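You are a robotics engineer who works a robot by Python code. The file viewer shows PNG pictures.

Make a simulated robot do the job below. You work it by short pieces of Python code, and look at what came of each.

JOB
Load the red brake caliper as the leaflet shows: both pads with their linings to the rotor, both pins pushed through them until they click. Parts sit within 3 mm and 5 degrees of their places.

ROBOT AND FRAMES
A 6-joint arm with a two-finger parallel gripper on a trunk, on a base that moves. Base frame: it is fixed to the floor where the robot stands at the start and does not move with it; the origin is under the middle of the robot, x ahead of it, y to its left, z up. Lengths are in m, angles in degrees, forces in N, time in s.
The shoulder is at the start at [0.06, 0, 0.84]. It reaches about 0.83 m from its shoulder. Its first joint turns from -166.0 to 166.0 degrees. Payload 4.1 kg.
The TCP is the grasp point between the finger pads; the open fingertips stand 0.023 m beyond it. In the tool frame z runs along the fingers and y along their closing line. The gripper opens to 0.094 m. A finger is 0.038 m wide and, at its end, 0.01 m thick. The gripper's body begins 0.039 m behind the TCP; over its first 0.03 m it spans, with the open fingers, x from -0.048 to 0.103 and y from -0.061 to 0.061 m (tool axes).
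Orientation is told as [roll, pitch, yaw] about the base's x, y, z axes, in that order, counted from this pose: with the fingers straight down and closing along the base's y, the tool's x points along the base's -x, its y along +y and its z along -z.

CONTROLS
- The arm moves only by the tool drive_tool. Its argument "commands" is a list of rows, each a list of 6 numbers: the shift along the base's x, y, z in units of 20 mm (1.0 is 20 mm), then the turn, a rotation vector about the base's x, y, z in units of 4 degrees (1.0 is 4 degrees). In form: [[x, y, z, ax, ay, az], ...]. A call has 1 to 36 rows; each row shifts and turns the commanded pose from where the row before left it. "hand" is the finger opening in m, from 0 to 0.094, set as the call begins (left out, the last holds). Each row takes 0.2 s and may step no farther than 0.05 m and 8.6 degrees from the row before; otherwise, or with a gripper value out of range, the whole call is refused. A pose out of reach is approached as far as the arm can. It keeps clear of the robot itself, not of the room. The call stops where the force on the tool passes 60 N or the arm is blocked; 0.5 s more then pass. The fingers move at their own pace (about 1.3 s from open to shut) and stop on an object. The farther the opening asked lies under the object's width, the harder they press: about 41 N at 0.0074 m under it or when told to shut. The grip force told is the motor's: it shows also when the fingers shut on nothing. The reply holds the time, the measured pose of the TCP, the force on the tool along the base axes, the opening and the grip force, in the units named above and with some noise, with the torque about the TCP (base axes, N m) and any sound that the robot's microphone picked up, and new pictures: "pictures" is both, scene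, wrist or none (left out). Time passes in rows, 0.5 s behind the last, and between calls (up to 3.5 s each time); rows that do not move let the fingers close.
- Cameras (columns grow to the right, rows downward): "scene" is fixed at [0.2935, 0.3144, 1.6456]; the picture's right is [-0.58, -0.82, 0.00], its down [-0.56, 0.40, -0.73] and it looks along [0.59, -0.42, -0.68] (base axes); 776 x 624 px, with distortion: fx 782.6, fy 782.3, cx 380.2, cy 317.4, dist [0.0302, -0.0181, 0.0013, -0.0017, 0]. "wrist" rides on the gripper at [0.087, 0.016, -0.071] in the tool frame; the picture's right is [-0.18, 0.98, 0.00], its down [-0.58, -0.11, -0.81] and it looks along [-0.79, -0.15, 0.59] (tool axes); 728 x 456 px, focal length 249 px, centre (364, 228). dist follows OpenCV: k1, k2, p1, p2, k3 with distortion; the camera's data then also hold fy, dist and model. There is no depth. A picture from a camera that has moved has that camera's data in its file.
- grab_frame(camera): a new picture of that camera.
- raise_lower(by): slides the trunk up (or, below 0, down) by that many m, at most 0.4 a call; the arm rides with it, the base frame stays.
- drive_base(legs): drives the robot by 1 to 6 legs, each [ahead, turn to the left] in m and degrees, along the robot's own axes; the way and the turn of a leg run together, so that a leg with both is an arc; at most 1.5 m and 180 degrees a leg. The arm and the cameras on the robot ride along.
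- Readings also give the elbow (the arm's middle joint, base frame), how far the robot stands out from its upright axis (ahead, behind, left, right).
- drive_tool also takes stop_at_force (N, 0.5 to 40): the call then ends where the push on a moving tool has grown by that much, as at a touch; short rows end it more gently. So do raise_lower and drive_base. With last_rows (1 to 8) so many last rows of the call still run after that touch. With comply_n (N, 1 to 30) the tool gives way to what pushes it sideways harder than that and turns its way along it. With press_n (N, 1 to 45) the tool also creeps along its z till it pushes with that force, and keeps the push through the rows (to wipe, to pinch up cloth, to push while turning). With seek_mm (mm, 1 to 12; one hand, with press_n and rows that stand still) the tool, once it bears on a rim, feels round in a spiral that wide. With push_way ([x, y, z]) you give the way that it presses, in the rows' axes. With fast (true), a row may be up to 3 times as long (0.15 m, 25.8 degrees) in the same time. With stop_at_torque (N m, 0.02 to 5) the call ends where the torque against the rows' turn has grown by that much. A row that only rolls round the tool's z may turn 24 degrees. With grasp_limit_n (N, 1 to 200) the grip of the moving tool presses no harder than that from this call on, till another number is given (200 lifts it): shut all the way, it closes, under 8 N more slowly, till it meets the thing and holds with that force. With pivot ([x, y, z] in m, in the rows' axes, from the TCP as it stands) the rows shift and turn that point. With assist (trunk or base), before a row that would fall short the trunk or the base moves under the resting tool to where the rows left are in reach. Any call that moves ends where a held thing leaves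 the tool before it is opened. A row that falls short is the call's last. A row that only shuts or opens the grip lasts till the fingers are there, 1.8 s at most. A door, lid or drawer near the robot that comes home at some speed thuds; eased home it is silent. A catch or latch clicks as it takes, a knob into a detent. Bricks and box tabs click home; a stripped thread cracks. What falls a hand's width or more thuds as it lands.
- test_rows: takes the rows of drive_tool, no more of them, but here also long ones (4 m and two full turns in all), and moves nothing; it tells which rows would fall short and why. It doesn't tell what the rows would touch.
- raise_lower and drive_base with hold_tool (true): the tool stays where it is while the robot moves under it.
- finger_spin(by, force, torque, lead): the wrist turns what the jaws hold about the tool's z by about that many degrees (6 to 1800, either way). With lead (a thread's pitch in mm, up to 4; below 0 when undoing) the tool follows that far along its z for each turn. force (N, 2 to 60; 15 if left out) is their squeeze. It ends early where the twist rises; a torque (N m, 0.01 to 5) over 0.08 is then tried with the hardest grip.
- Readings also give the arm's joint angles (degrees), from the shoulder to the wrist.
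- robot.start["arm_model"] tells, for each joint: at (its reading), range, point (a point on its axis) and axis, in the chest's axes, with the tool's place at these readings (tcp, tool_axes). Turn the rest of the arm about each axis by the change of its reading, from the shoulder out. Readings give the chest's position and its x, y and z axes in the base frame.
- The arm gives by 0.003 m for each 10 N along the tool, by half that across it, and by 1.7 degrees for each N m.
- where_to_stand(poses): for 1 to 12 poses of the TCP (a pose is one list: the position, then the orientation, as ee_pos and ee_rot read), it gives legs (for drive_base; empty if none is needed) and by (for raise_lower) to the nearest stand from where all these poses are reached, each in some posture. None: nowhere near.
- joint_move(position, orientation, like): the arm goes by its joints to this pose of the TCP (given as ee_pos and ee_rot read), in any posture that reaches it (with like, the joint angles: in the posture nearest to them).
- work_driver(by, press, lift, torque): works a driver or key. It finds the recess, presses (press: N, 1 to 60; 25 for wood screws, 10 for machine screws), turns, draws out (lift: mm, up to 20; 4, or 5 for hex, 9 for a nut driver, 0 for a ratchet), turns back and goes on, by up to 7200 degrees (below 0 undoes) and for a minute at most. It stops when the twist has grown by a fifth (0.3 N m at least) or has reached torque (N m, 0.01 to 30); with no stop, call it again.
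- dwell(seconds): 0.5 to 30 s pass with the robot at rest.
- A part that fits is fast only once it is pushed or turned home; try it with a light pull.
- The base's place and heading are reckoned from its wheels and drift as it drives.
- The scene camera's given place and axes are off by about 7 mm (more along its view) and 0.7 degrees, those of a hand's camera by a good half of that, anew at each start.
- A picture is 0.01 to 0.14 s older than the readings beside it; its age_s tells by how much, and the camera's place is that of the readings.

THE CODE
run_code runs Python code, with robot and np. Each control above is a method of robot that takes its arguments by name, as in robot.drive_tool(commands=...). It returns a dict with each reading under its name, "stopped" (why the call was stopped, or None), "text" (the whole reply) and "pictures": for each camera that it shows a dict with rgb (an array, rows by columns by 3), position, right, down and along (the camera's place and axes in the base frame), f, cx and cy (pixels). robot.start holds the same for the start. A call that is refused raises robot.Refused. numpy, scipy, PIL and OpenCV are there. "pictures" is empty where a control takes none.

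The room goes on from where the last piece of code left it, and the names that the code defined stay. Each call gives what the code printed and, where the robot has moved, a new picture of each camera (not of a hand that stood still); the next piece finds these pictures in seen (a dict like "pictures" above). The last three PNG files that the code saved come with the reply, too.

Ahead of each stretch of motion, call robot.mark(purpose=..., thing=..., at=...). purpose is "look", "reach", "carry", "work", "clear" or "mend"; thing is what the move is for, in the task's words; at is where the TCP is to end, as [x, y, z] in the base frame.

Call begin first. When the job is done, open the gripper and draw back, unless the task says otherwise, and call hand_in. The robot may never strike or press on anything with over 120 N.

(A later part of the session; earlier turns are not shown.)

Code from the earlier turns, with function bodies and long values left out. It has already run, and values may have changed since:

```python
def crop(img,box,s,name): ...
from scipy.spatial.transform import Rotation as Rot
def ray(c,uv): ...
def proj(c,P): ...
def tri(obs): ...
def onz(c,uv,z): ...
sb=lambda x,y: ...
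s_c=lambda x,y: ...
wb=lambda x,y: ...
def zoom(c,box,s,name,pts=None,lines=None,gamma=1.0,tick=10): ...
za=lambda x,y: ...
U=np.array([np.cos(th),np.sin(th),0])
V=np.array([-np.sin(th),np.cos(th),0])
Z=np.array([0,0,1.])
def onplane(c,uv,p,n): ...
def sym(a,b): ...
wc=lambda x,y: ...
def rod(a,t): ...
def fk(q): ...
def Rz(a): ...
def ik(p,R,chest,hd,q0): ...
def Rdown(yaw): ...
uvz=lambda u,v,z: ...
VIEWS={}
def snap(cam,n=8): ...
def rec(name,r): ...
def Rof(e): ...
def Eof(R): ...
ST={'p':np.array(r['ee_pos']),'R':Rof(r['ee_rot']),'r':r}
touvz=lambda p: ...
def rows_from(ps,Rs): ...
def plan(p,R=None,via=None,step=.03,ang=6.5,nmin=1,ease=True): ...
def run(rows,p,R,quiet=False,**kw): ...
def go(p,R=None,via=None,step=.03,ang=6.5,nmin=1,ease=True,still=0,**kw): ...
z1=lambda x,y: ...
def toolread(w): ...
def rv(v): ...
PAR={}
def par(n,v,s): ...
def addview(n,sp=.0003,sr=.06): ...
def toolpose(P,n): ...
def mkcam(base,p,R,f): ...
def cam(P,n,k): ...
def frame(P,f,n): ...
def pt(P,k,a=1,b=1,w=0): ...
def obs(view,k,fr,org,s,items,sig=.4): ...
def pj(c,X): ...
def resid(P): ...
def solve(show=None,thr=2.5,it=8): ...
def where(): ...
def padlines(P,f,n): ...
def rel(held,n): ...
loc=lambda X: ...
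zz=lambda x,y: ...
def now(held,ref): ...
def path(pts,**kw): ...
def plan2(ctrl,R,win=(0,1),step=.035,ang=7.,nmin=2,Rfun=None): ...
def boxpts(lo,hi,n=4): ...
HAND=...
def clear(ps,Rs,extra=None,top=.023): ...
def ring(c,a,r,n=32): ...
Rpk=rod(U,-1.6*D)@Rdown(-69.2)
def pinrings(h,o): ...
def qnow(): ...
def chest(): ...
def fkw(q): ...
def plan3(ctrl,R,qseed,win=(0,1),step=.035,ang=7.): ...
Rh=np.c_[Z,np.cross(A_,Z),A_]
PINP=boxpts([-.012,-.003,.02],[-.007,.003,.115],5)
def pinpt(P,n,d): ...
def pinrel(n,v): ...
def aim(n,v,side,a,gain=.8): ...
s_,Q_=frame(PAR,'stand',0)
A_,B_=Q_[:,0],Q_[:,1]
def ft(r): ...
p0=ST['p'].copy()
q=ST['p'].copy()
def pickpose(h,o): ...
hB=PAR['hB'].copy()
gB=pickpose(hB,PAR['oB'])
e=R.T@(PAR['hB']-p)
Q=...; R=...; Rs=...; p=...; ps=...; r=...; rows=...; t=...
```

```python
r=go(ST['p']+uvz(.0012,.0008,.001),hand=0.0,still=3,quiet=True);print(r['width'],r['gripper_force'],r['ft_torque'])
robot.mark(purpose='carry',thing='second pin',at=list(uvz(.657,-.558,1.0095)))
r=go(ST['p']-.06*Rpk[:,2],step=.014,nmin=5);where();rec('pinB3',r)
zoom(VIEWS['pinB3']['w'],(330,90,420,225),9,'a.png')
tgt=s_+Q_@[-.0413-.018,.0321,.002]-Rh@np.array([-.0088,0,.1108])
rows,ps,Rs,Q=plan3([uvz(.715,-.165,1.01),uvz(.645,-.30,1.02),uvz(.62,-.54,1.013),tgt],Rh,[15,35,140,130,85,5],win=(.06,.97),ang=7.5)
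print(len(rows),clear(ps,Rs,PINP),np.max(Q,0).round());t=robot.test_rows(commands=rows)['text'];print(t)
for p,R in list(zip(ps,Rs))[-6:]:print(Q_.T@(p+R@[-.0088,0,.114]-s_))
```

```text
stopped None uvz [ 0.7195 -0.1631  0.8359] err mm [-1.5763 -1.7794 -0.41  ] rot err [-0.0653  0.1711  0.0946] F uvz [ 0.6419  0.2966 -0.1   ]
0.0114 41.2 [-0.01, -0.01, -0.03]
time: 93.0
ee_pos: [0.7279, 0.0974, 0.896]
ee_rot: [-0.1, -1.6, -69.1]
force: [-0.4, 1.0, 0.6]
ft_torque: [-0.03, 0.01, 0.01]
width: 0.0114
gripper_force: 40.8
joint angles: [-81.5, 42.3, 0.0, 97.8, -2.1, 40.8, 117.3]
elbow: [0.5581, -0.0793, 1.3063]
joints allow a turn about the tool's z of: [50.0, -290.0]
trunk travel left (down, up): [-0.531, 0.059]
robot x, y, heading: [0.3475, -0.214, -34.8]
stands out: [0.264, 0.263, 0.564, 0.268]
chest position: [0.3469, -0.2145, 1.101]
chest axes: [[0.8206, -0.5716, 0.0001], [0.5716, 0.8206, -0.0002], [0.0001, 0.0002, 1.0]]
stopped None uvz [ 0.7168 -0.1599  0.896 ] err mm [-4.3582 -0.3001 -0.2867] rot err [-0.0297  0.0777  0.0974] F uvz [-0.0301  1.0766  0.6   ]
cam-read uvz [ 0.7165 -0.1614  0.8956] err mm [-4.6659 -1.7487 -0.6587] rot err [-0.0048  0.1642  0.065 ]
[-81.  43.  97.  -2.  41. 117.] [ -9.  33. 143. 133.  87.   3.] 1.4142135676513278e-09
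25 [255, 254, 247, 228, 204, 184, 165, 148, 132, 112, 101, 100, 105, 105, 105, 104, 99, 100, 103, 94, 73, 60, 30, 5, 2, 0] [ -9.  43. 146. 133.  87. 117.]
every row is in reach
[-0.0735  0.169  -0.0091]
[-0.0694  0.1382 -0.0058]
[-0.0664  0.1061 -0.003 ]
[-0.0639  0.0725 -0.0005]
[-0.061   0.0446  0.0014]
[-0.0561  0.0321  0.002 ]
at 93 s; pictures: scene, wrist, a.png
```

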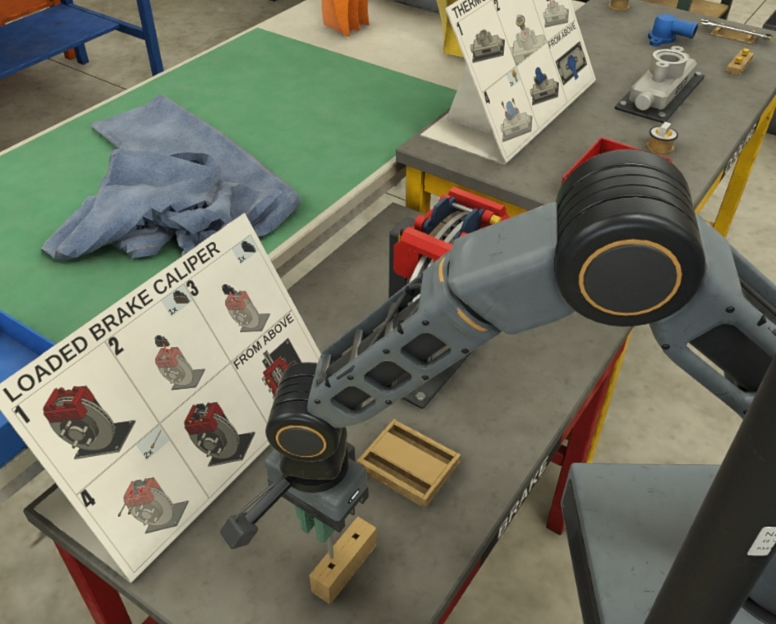

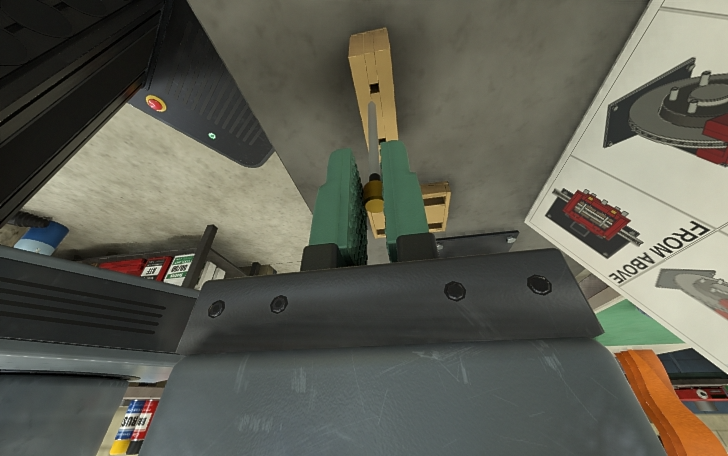

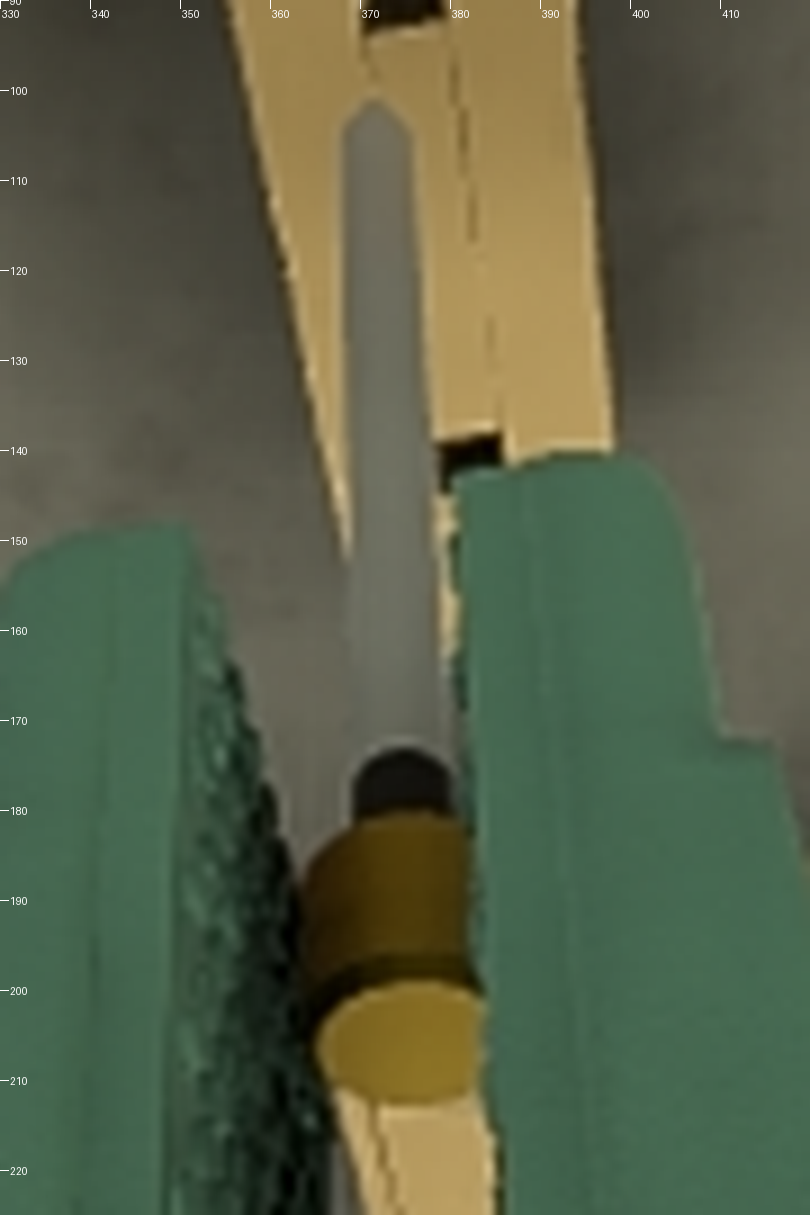

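```python
ST['p']=ST['p']+uvz(-.0025,-.0005,.0007)
rows,ps,Rs,Q=plan3([uvz(.715,-.165,1.01),uvz(.66,-.31,1.02),uvz(.628,-.54,1.013),tgt],Rh,[15,35,140,130,85,5],win=(.06,1.0),ang=7.5)
print(len(rows),clear(ps,Rs,PINP),np.max(Q,0).round());t=robot.test_rows(commands=rows)['text'];print(t)
tips=np.array([Q_.T@(p+R@[-.0088,0,.114]-s_) for p,R in zip(ps,Rs)]);print(tips[-6:])
if 'every row' in t and tips[-6:,0].max()<-.054:
    r=run(rows+[[0.]*6]*2,ps[-1],Rs[-1]);where();rec('hB1',r);addview('hB1',.0015,.15)
    zoom(cam(PAR,'hB1','w'),(315,10,515,220),6.5,'a.png',gamma=.8)
    zoom(cam(PAR,'hB1','s'),(420,200,640,340),6.5,'b.png',gamma=.8)
```

```text
[-81.  42.  97.  -2.  41. 117.] [ -9.  33. 143. 133.  87.   3.] 1.4142135676513278e-09
24 [255, 254, 246, 224, 198, 176, 156, 140, 122, 103, 95, 97, 97, 97, 96, 91, 91, 95, 85, 68, 55, 26, 1, 0, 0] [ -9.  42. 144. 133.  87. 117.]
every row is in reach
[[-0.0691  0.1663 -0.0103]
 [-0.0649  0.1356 -0.0064]
 [-0.0621  0.1036 -0.0032]
 [-0.0604  0.0708 -0.0005]
 [-0.0589  0.0453  0.0013]
 [-0.0561  0.0321  0.002 ]]
time: 98.2
ee_pos: [0.7978, -0.3033, 1.0111]
ee_rot: [-98.8, 89.9, 102.1]
force: [-0.5, -0.4, 0.4]
mean force: [0.24, -0.38, 0.01]
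ft_torque: [0.01, 0.02, -0.03]
width: 0.0114
gripper_force: 40.9
joint angles: [-8.4, 33.0, 0.0, 142.2, 132.5, 86.8, 3.7]
elbow: [0.5757, -0.3394, 1.3441]
joints allow a turn about the tool's z of: [160.0, -170.0]
trunk travel left (down, up): [-0.531, 0.059]
robot x, y, heading: [0.3475, -0.214, -34.8]
stands out: [0.447, 0.263, 0.276, 0.268]
chest position: [0.3469, -0.2146, 1.101]
chest axes: [[0.8206, -0.5716, 0.0], [0.5716, 0.8206, -0.0001], [0.0001, 0.0001, 1.0]]
stopped None uvz [ 0.644  -0.5601  1.0111] err mm [ 0.8432 -2.1165  0.7378] rot err [ 0.0978  0.021  -0.0265] F uvz [-0.6074 -0.2027  0.4   ]
cam-read uvz [ 0.6438 -0.5604  1.0093] err mm [ 0.6039 -2.391  -1.0141] rot err [0.2234 0.0097 0.0063]
at 98 s; pictures: scene, wrist, a.png, b.png
```

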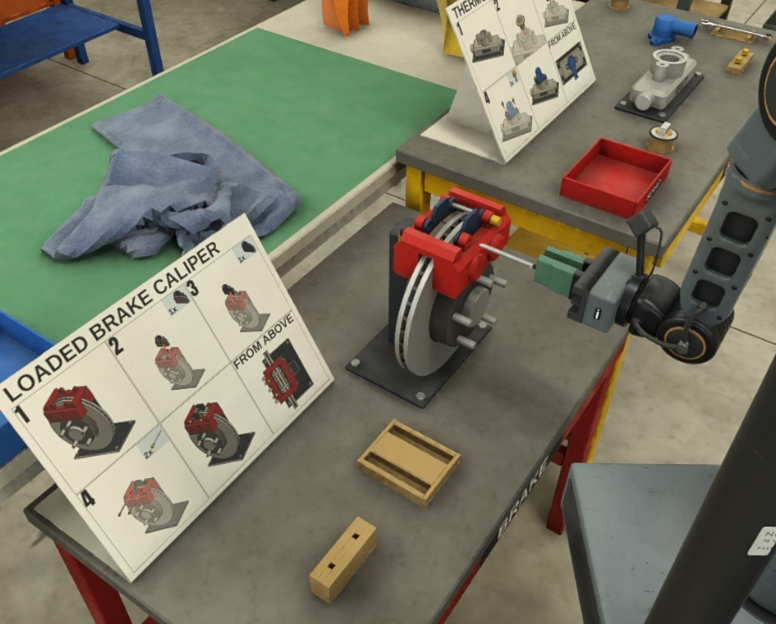

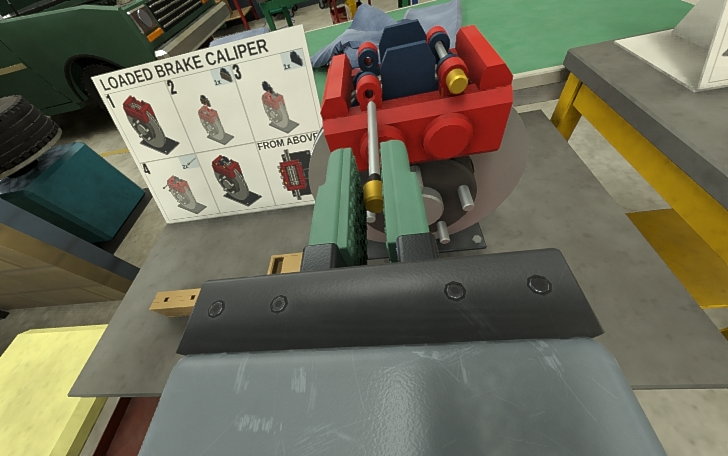

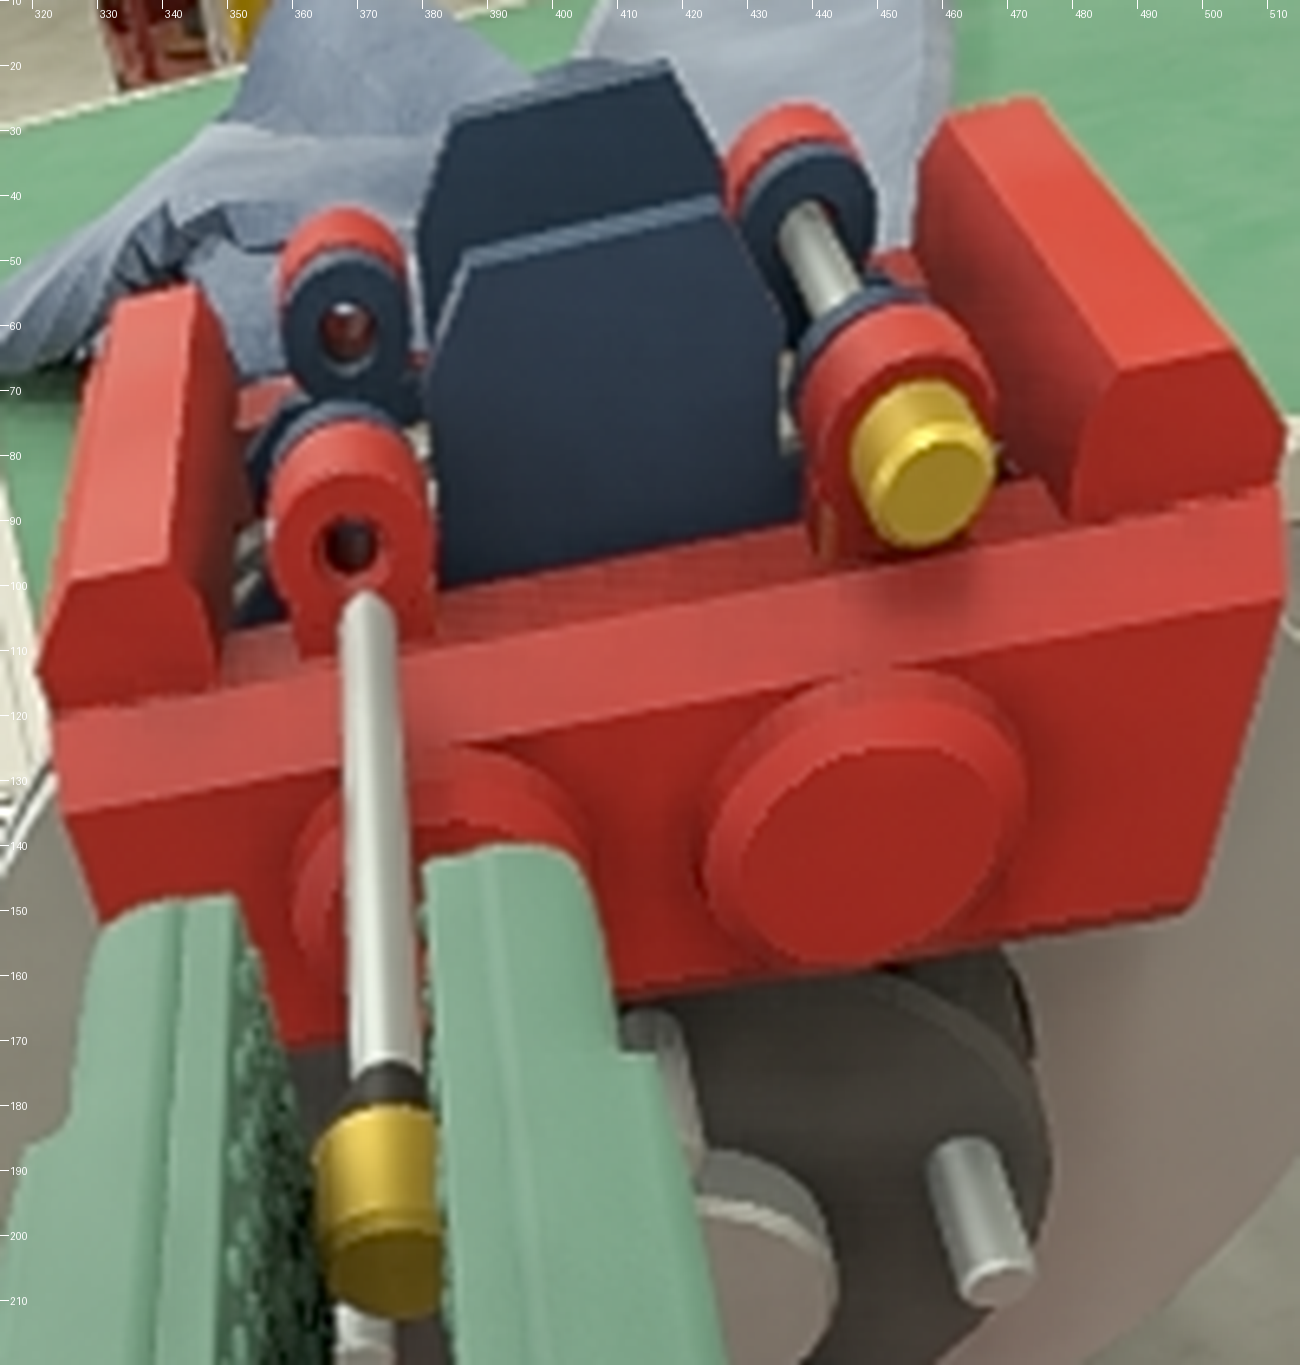

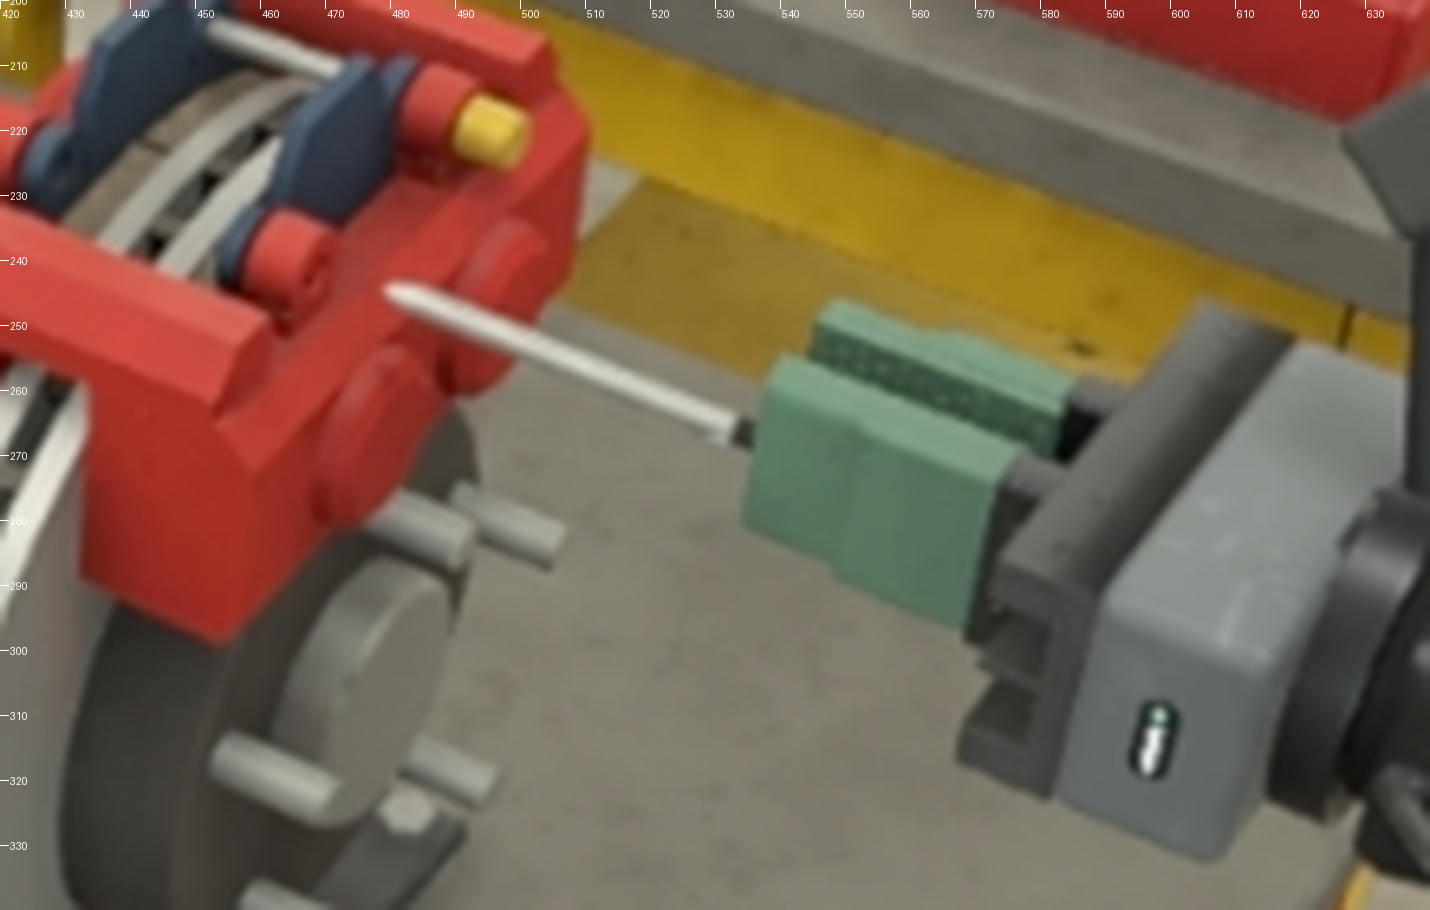

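```python
par('pinB',[-.0093,0,.0122,0,0],np.array([.001,.0003,.001,.03,.01]))
obs('hB1','w','tool',(315,10),6.5,[(('pin','pinB',0),(393,1275)),(('pin','pinB',1),(386,1085)),(('pin','pinB',2),(366,595))])
obs('hB1','s','tool',(420,200),6.5,[(('pin','pinB',2),(384,290)),(('pin','pinB',1),(733,432))])
obs('hB1','w','stand',(315,10),6.5,[(('holeO',-1,1),(352,550)),(('bri',-1,1),(167,560)),(('bro',-1,1),(70,581)),(('bri',1,1),(194,283)),(('bro',1,1),(117,301)),(('top',-1,1),(51,717)),(('edge',-1,1),(65,816)),(('bri',-1,-1),(1117,372)),(('bro',-1,-1),(1235,348)),(('bri',1,-1),(945,117)),(('bro',1,-1),(1039,94)),(('top',-1,-1),(1278,483)),(('edge',-1,-1),(1287,597))])
obs('hB1','s','tool',(420,200),6.5,[(('screw',1,-1),(1062,549)),(('screw',2,-1),(1101,502)),(('screw',1,1),(1229,331)),(('rail',1,-1),(1000,566)),(('rail',1,1),(1208,298)),(('rail',-1,-1),(955,760))],.6)
solve(['pinB','pinL','v_hB1'],it=4)
h,t=pinrel('pinB','hB1')
p,R=aim('pinB','hB1',1,-.044);print(touvz(p-ST['p']),Rot.from_matrix(R@ST['R'].T).as_rotvec(degrees=True))
if np.abs(touvz(p-ST['p'])[1:]).max()<.005:
    r=go(p,R,step=.005,nmin=4,still=1,stop_at_force=5,quiet=True);where();rec('hB2',r);addview('hB2',.0015,.15)
    zoom(cam(PAR,'hB2','w'),(305,20,535,160),6.5,'a.png',gamma=.8)
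    zoom(cam(PAR,'hB2','s'),(420,200,640,340),6.5,'b.png',gamma=.8)
```

```text
rms 0.7651107718144478
  out ('in2', 'w', 'stand', ('bro', -1, 1)) [-1.7 -0.4]
  out ('hA1', 'w', 'stand', ('low', -1, -1)) [ 0.  -1.9]
  out ('hA3', 'w', 'stand', ('edge', -1, 1)) [-1.1  0.3]
pinB [-0.0094 -0.0002  0.0122  0.0054  0.0025] +- [0.0004 0.0001 0.0004 0.0049 0.0031]
pinL [0.0209 0.1012] +- [0.0002 0.0004]
v_hB1 [ 0.0004  0.0008  0.0005 -0.0018  0.0003  0.0009] +- [0.0004 0.0004 0.0004 0.0016 0.0015 0.0016]
head [-156.4295   30.3111    1.2312] tip [-55.2786  30.3563   1.8063] tcp [-168.6419   30.0783   10.6437]
[ 0.0113  0.0018 -0.0013] [-0.0926  0.2436 -0.0205]
stopped None uvz [ 0.6553 -0.5581  1.0084] err mm [ 0.8357 -1.8758 -0.6715] rot err [-0.1611  0.1873 -0.1058] F uvz [-0.5286  0.301   0.3   ]
cam-read uvz [ 0.6553 -0.5561  1.0076] err mm [ 0.8097  0.1012 -1.5194] rot err [-0.0966  0.1581  0.139 ]
at 99 s; pictures: scene, wrist, a.png, b.png
```

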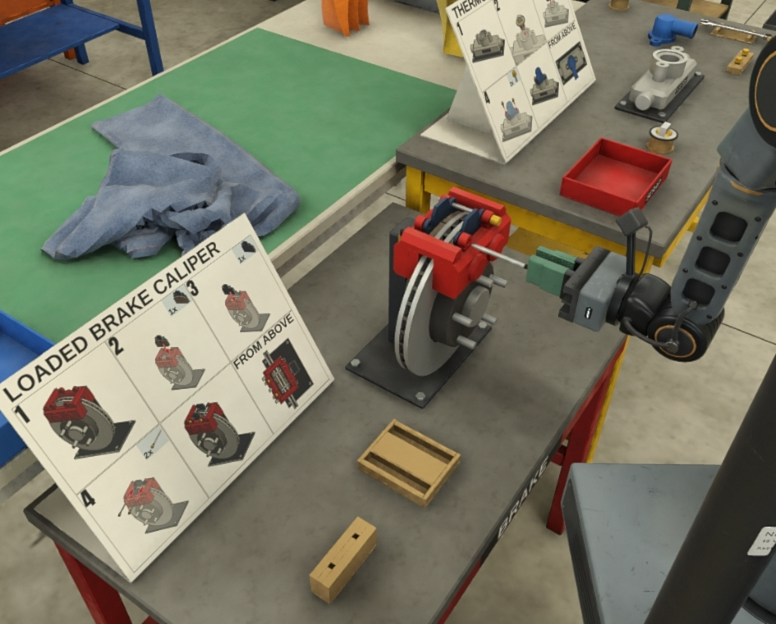

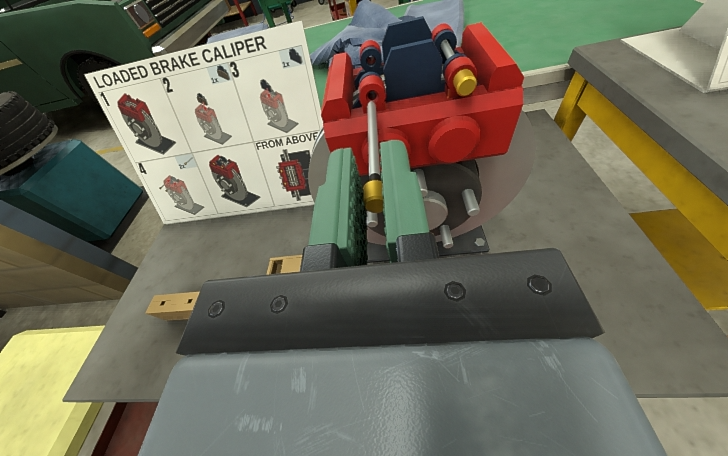

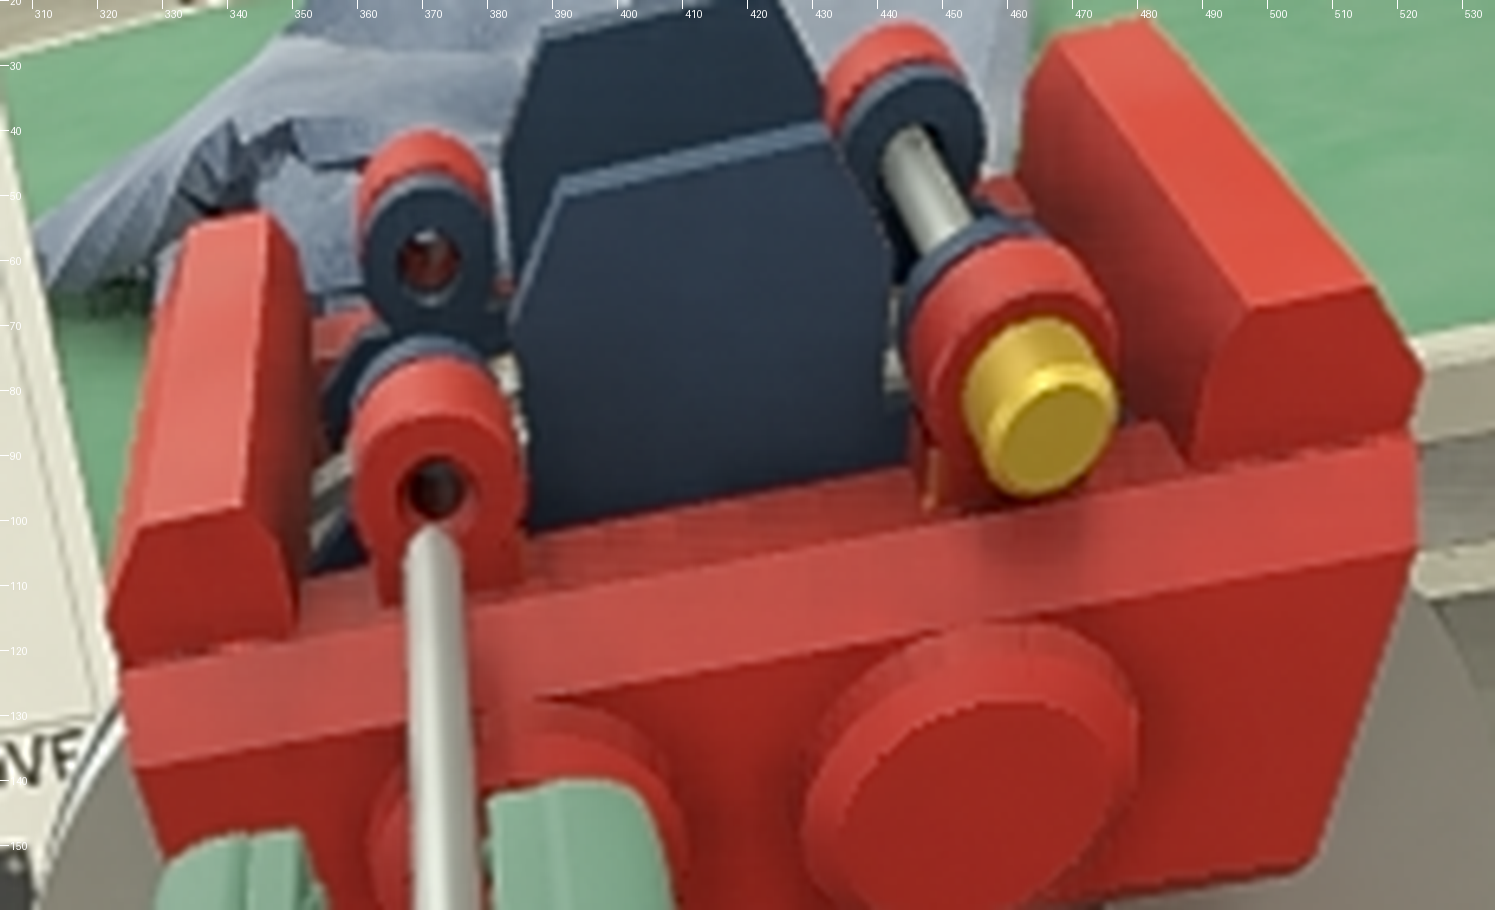

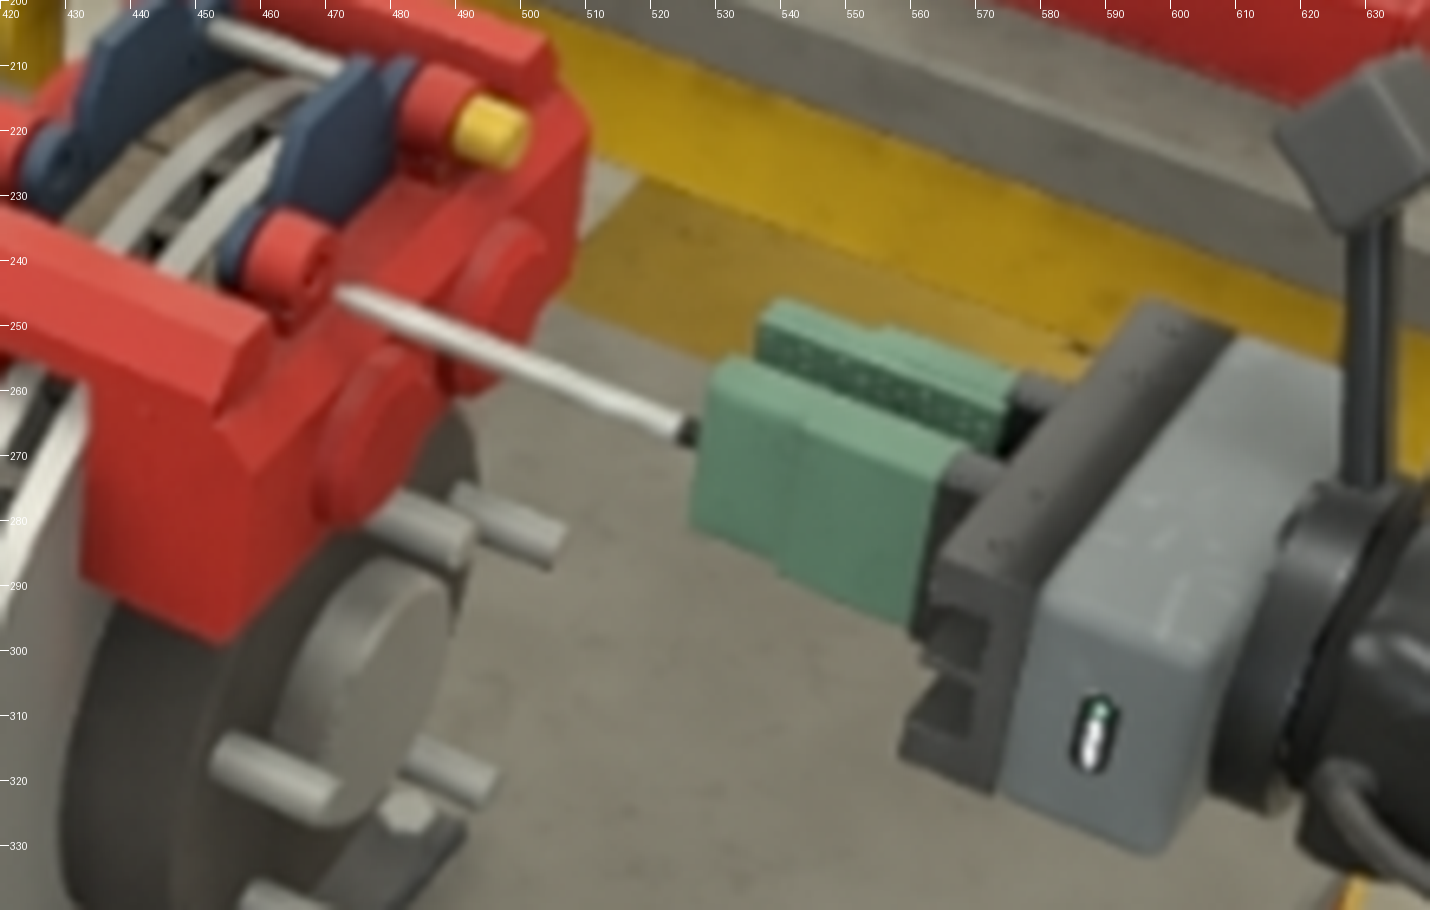

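```python
obs('hB2','w','tool',(305,20),6.5,[(('pin','pinB',2),(431,530))])
obs('hB2','s','tool',(420,200),6.5,[(('pin','pinB',2),(332,293)),(('pin','pinB',1),(679,429))])
obs('hB2','w','stand',(305,20),6.5,[(('holeO',-1,1),(438,493)),(('bri',-1,1),(241,503)),(('bro',-1,1),(139,525)),(('bri',1,1),(271,209)),(('bro',1,1),(189,226)),(('top',-1,1),(121,671)),(('edge',-1,1),(134,770)),(('bri',-1,-1),(1249,309)),(('bro',-1,-1),(1371,283)),(('bri',1,-1),(1052,39)),(('bro',1,-1),(1148,16)),(('top',-1,-1),(1413,429)),(('edge',-1,-1),(1419,547))])
obs('hB2','s','tool',(420,200),6.5,[(('screw',1,-1),(999,545)),(('screw',2,-1),(1038,495)),(('screw',1,1),(1169,330)),(('rail',1,-1),(938,564)),(('rail',1,1),(1149,296)),(('rail',-1,-1),(897,755))],.6)
solve(['pinB','pinL','v_hB2'],it=4)
h,t=pinrel('pinB','hB2')
```

```text
rms 0.75982917831978
  out ('in2', 'w', 'stand', ('bro', -1, 1)) [-1.7 -0.4]
  out ('in3', 'w', 'padI', ('tab', -1, -1)) [-1.   0.6]
  out ('hA1', 'w', 'stand', ('low', -1, -1)) [ 0.  -1.9]
  out ('hA3', 'w', 'stand', ('edge', -1, 1)) [-1.1  0.3]
pinB [-0.0094 -0.0002  0.0122  0.0052  0.0025] +- [0.0004 0.0001 0.0004 0.0041 0.0025]
pinL [0.0209 0.1011] +- [0.0002 0.0004]
v_hB2 [-0.0001 -0.0009 -0.0002 -0.0006 -0.0003 -0.0005] +- [0.0004 0.0004 0.0004 0.0015 0.0015 0.0015]
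head [-146.1009   33.023    -1.4008] tip [-44.9891  33.1212  -1.6463] tcp [-158.2026   32.823     8.0785]
at 99 s; pictures: none, as the robot has not moved
```

```python
p0=ST['p']-.0006*B_+.0011*Z
robot.mark(purpose='work',thing='second pin',at=list(p0+.093*A_))
pts=[p0+.001*A_]+[p0+d*A_+np.interp(d,[.043,.052],[0,.0007])*B_ for d in np.linspace(.003,.061,16)]
r=path(pts+[pts[-1]]*3,stop_at_force=17,quiet=True);ft(r)
where();rec('hB3',r)
zoom(VIEWS['hB3']['w'],(300,40,580,240),5,'a.png',gamma=.8)
zoom(VIEWS['hB3']['s'],(400,180,600,320),7,'b.png',gamma=.8)
```

```text
stopped None uvz [ 0.7116 -0.5557  1.0101] err mm [-3.8644 -0.2757 -0.0715] rot err [-0.1526  0.1922 -0.2058] F uvz [-10.0782  -3.6442   0.9   ]
  meanF uvz [-9.5748 -2.913   0.16  ] T uvz [-0.039   0.0676 -0.22  ] []
cam-read uvz [ 0.7095 -0.5547  1.0088] err mm [-5.9475  0.6808 -1.384 ] rot err [-0.0769  0.2342 -0.3444]
at 104 s; pictures: scene, wrist, a.png, b.png
```

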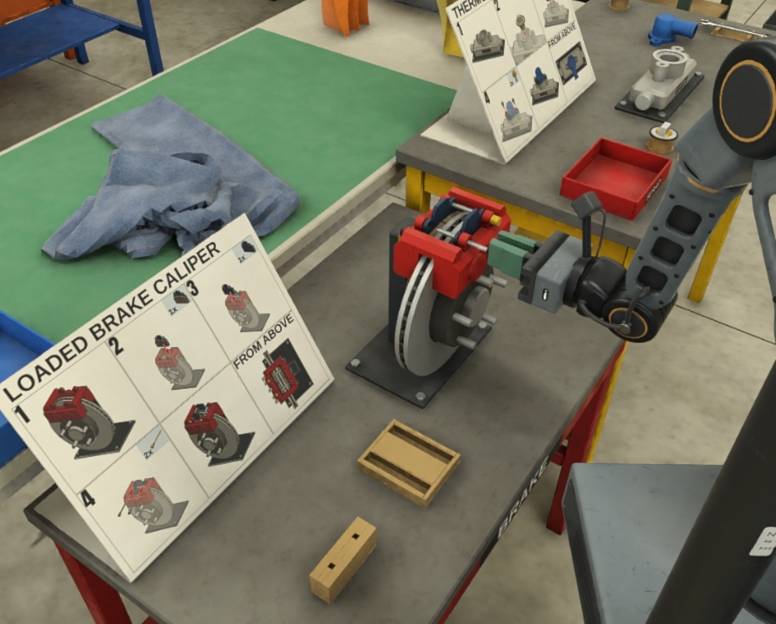

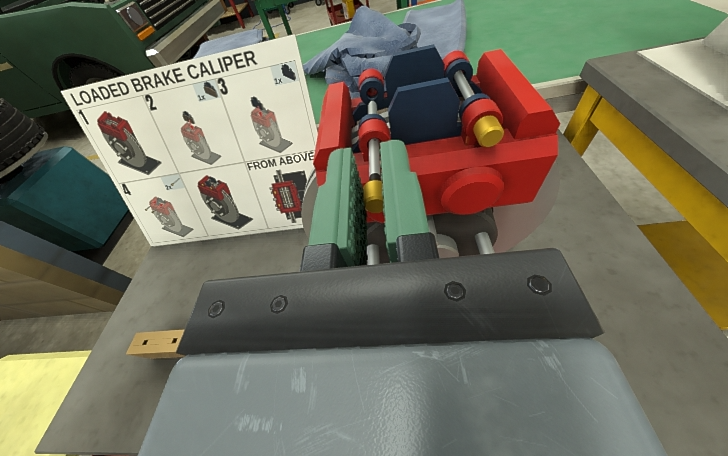

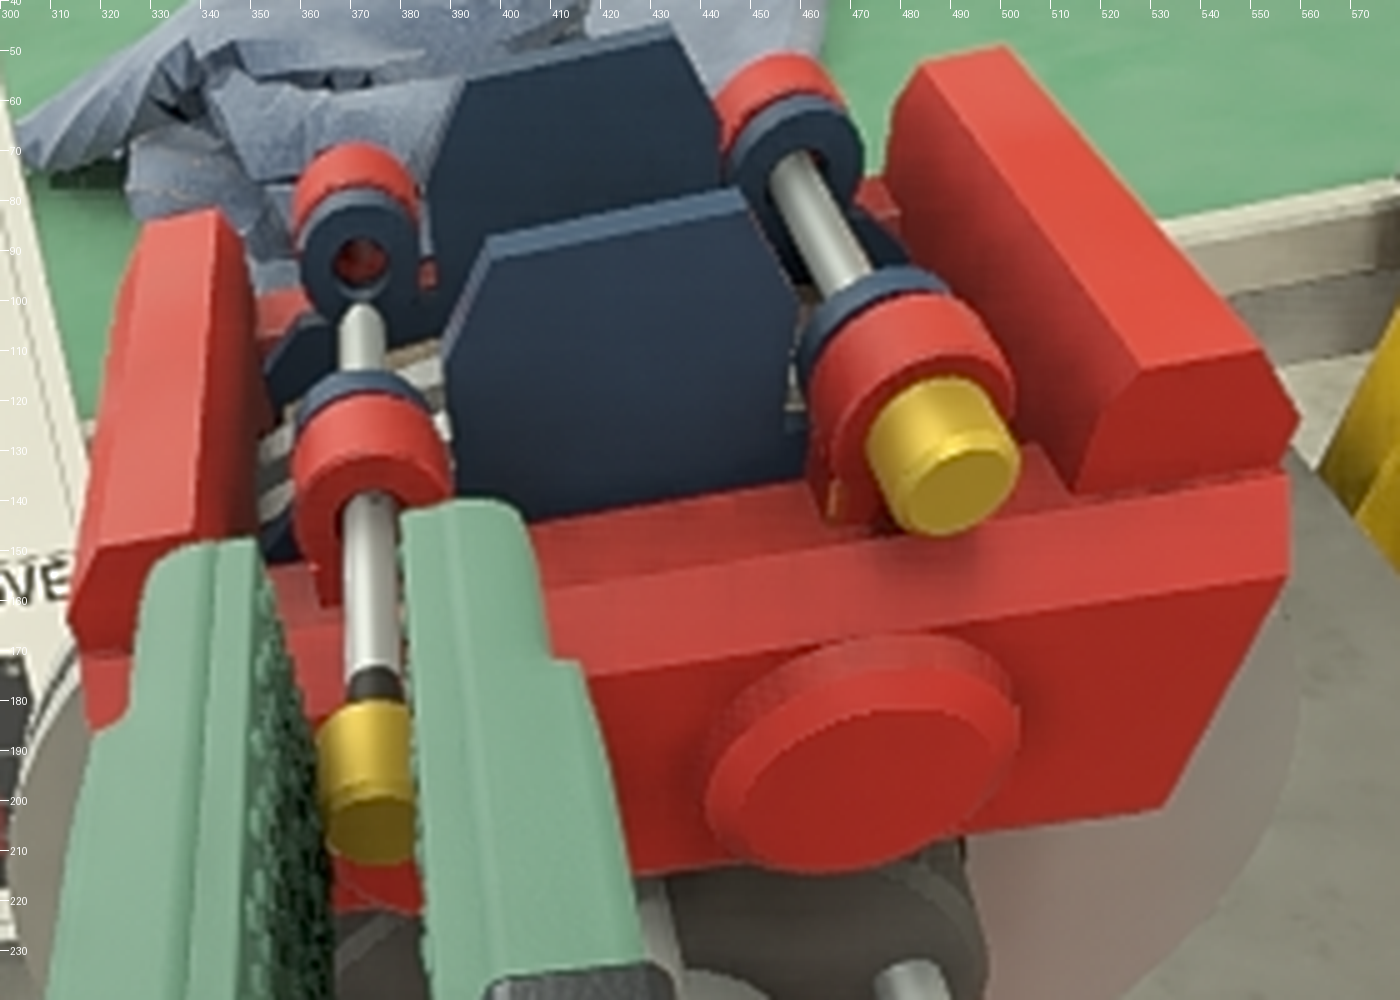

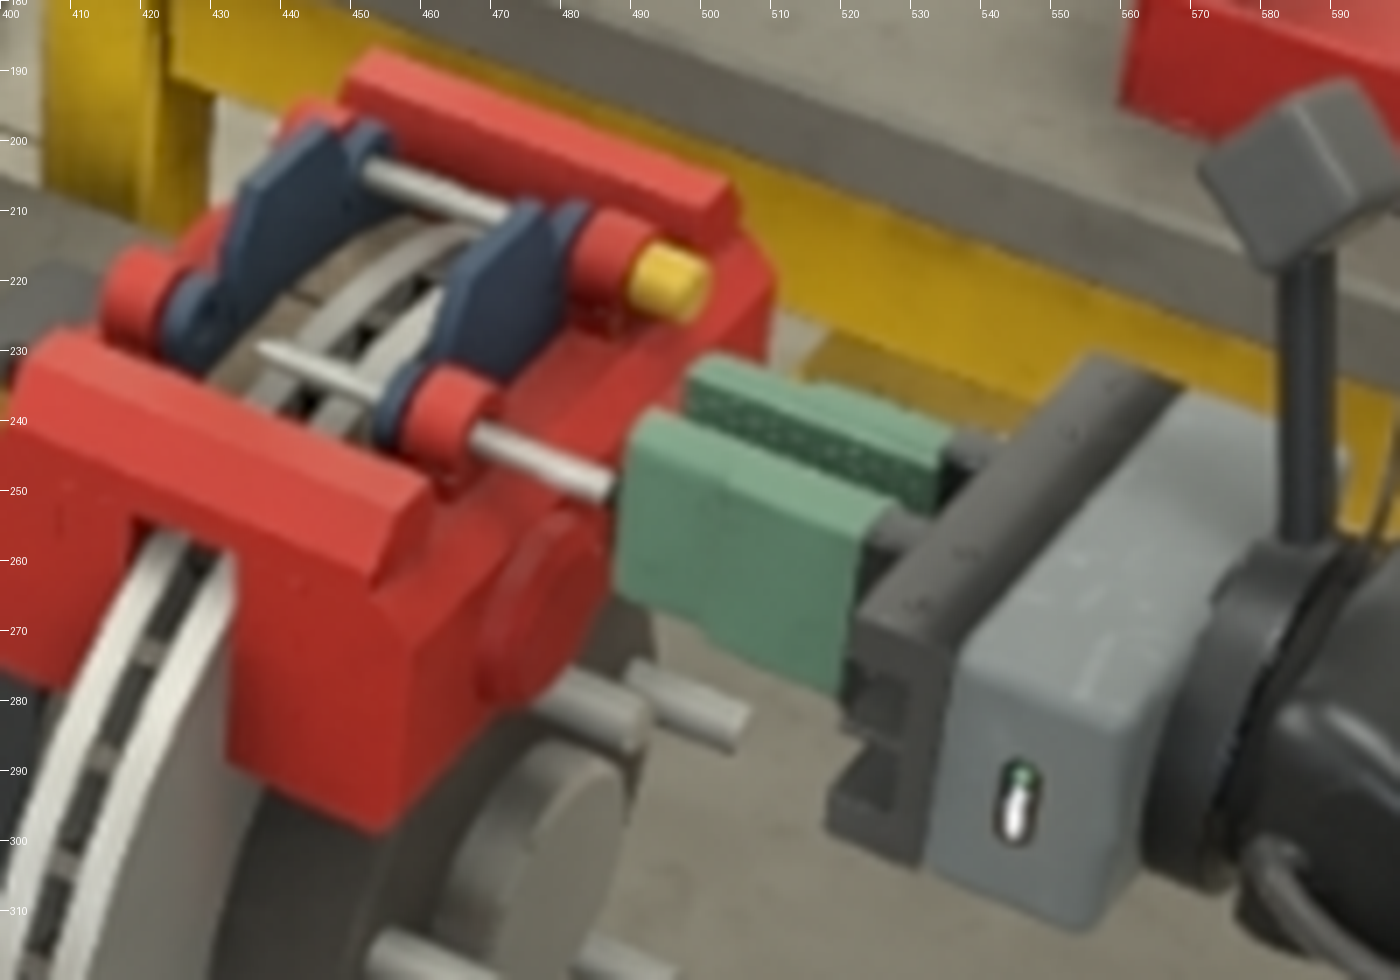

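```python
p0=ST['p']-.001*B_
pts=[p0+d*A_+np.interp(d,[.02,.043],[0,.0005])*B_ for d in np.linspace(.002,.0428,14)]
r=path(pts+[pts[-1]]*2,stop_at_force=20);ft(r)
where();rec('hB4',r)
zoom(VIEWS['hB4']['w'],(300,60,580,260),5,'a.png',gamma=.8)
```

```text
time: 107.0
ee_pos: [0.8949, -0.2642, 1.0083]
ee_rot: [0.4, 89.4, -159.0]
force: [-18.6, -9.0, 2.1]
mean force: [-17.59, -9.91, 1.92]
ft_torque: [-0.1, 0.11, -0.06]
width: 0.0114
gripper_force: 40.5
joint angles: [-21.9, 37.7, 0.0, 127.0, 145.3, 76.5, 8.6]
elbow: [0.6092, -0.2948, 1.324]
joints allow a turn about the tool's z of: [160.0, -180.0]
trunk travel left (down, up): [-0.531, 0.059]
robot x, y, heading: [0.3474, -0.214, -34.8]
stands out: [0.504, 0.263, 0.301, 0.268]
chest position: [0.3449, -0.2159, 1.1015]
chest axes: [[0.8201, -0.5722, 0.001], [0.5722, 0.8201, 0.0018], [-0.0019, -0.0009, 1.0]]
heard: snap
stopped None uvz [ 0.7486 -0.557   1.0083] err mm [-9.627  -1.5373 -1.8715] rot err [-0.1246  0.3157 -0.306 ] F uvz [-20.5637  -2.0239   2.1   ]
  meanF uvz [-19.93    -3.2267   1.92  ] T uvz [-0.0559  0.1378 -0.06  ] ['heard: snap']
cam-read uvz [ 0.7478 -0.5569  1.0081] err mm [-10.4111  -1.4329  -2.0416] rot err [-0.071   0.2944 -0.209 ]
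at 107 s; pictures: scene, wrist, a.png
```

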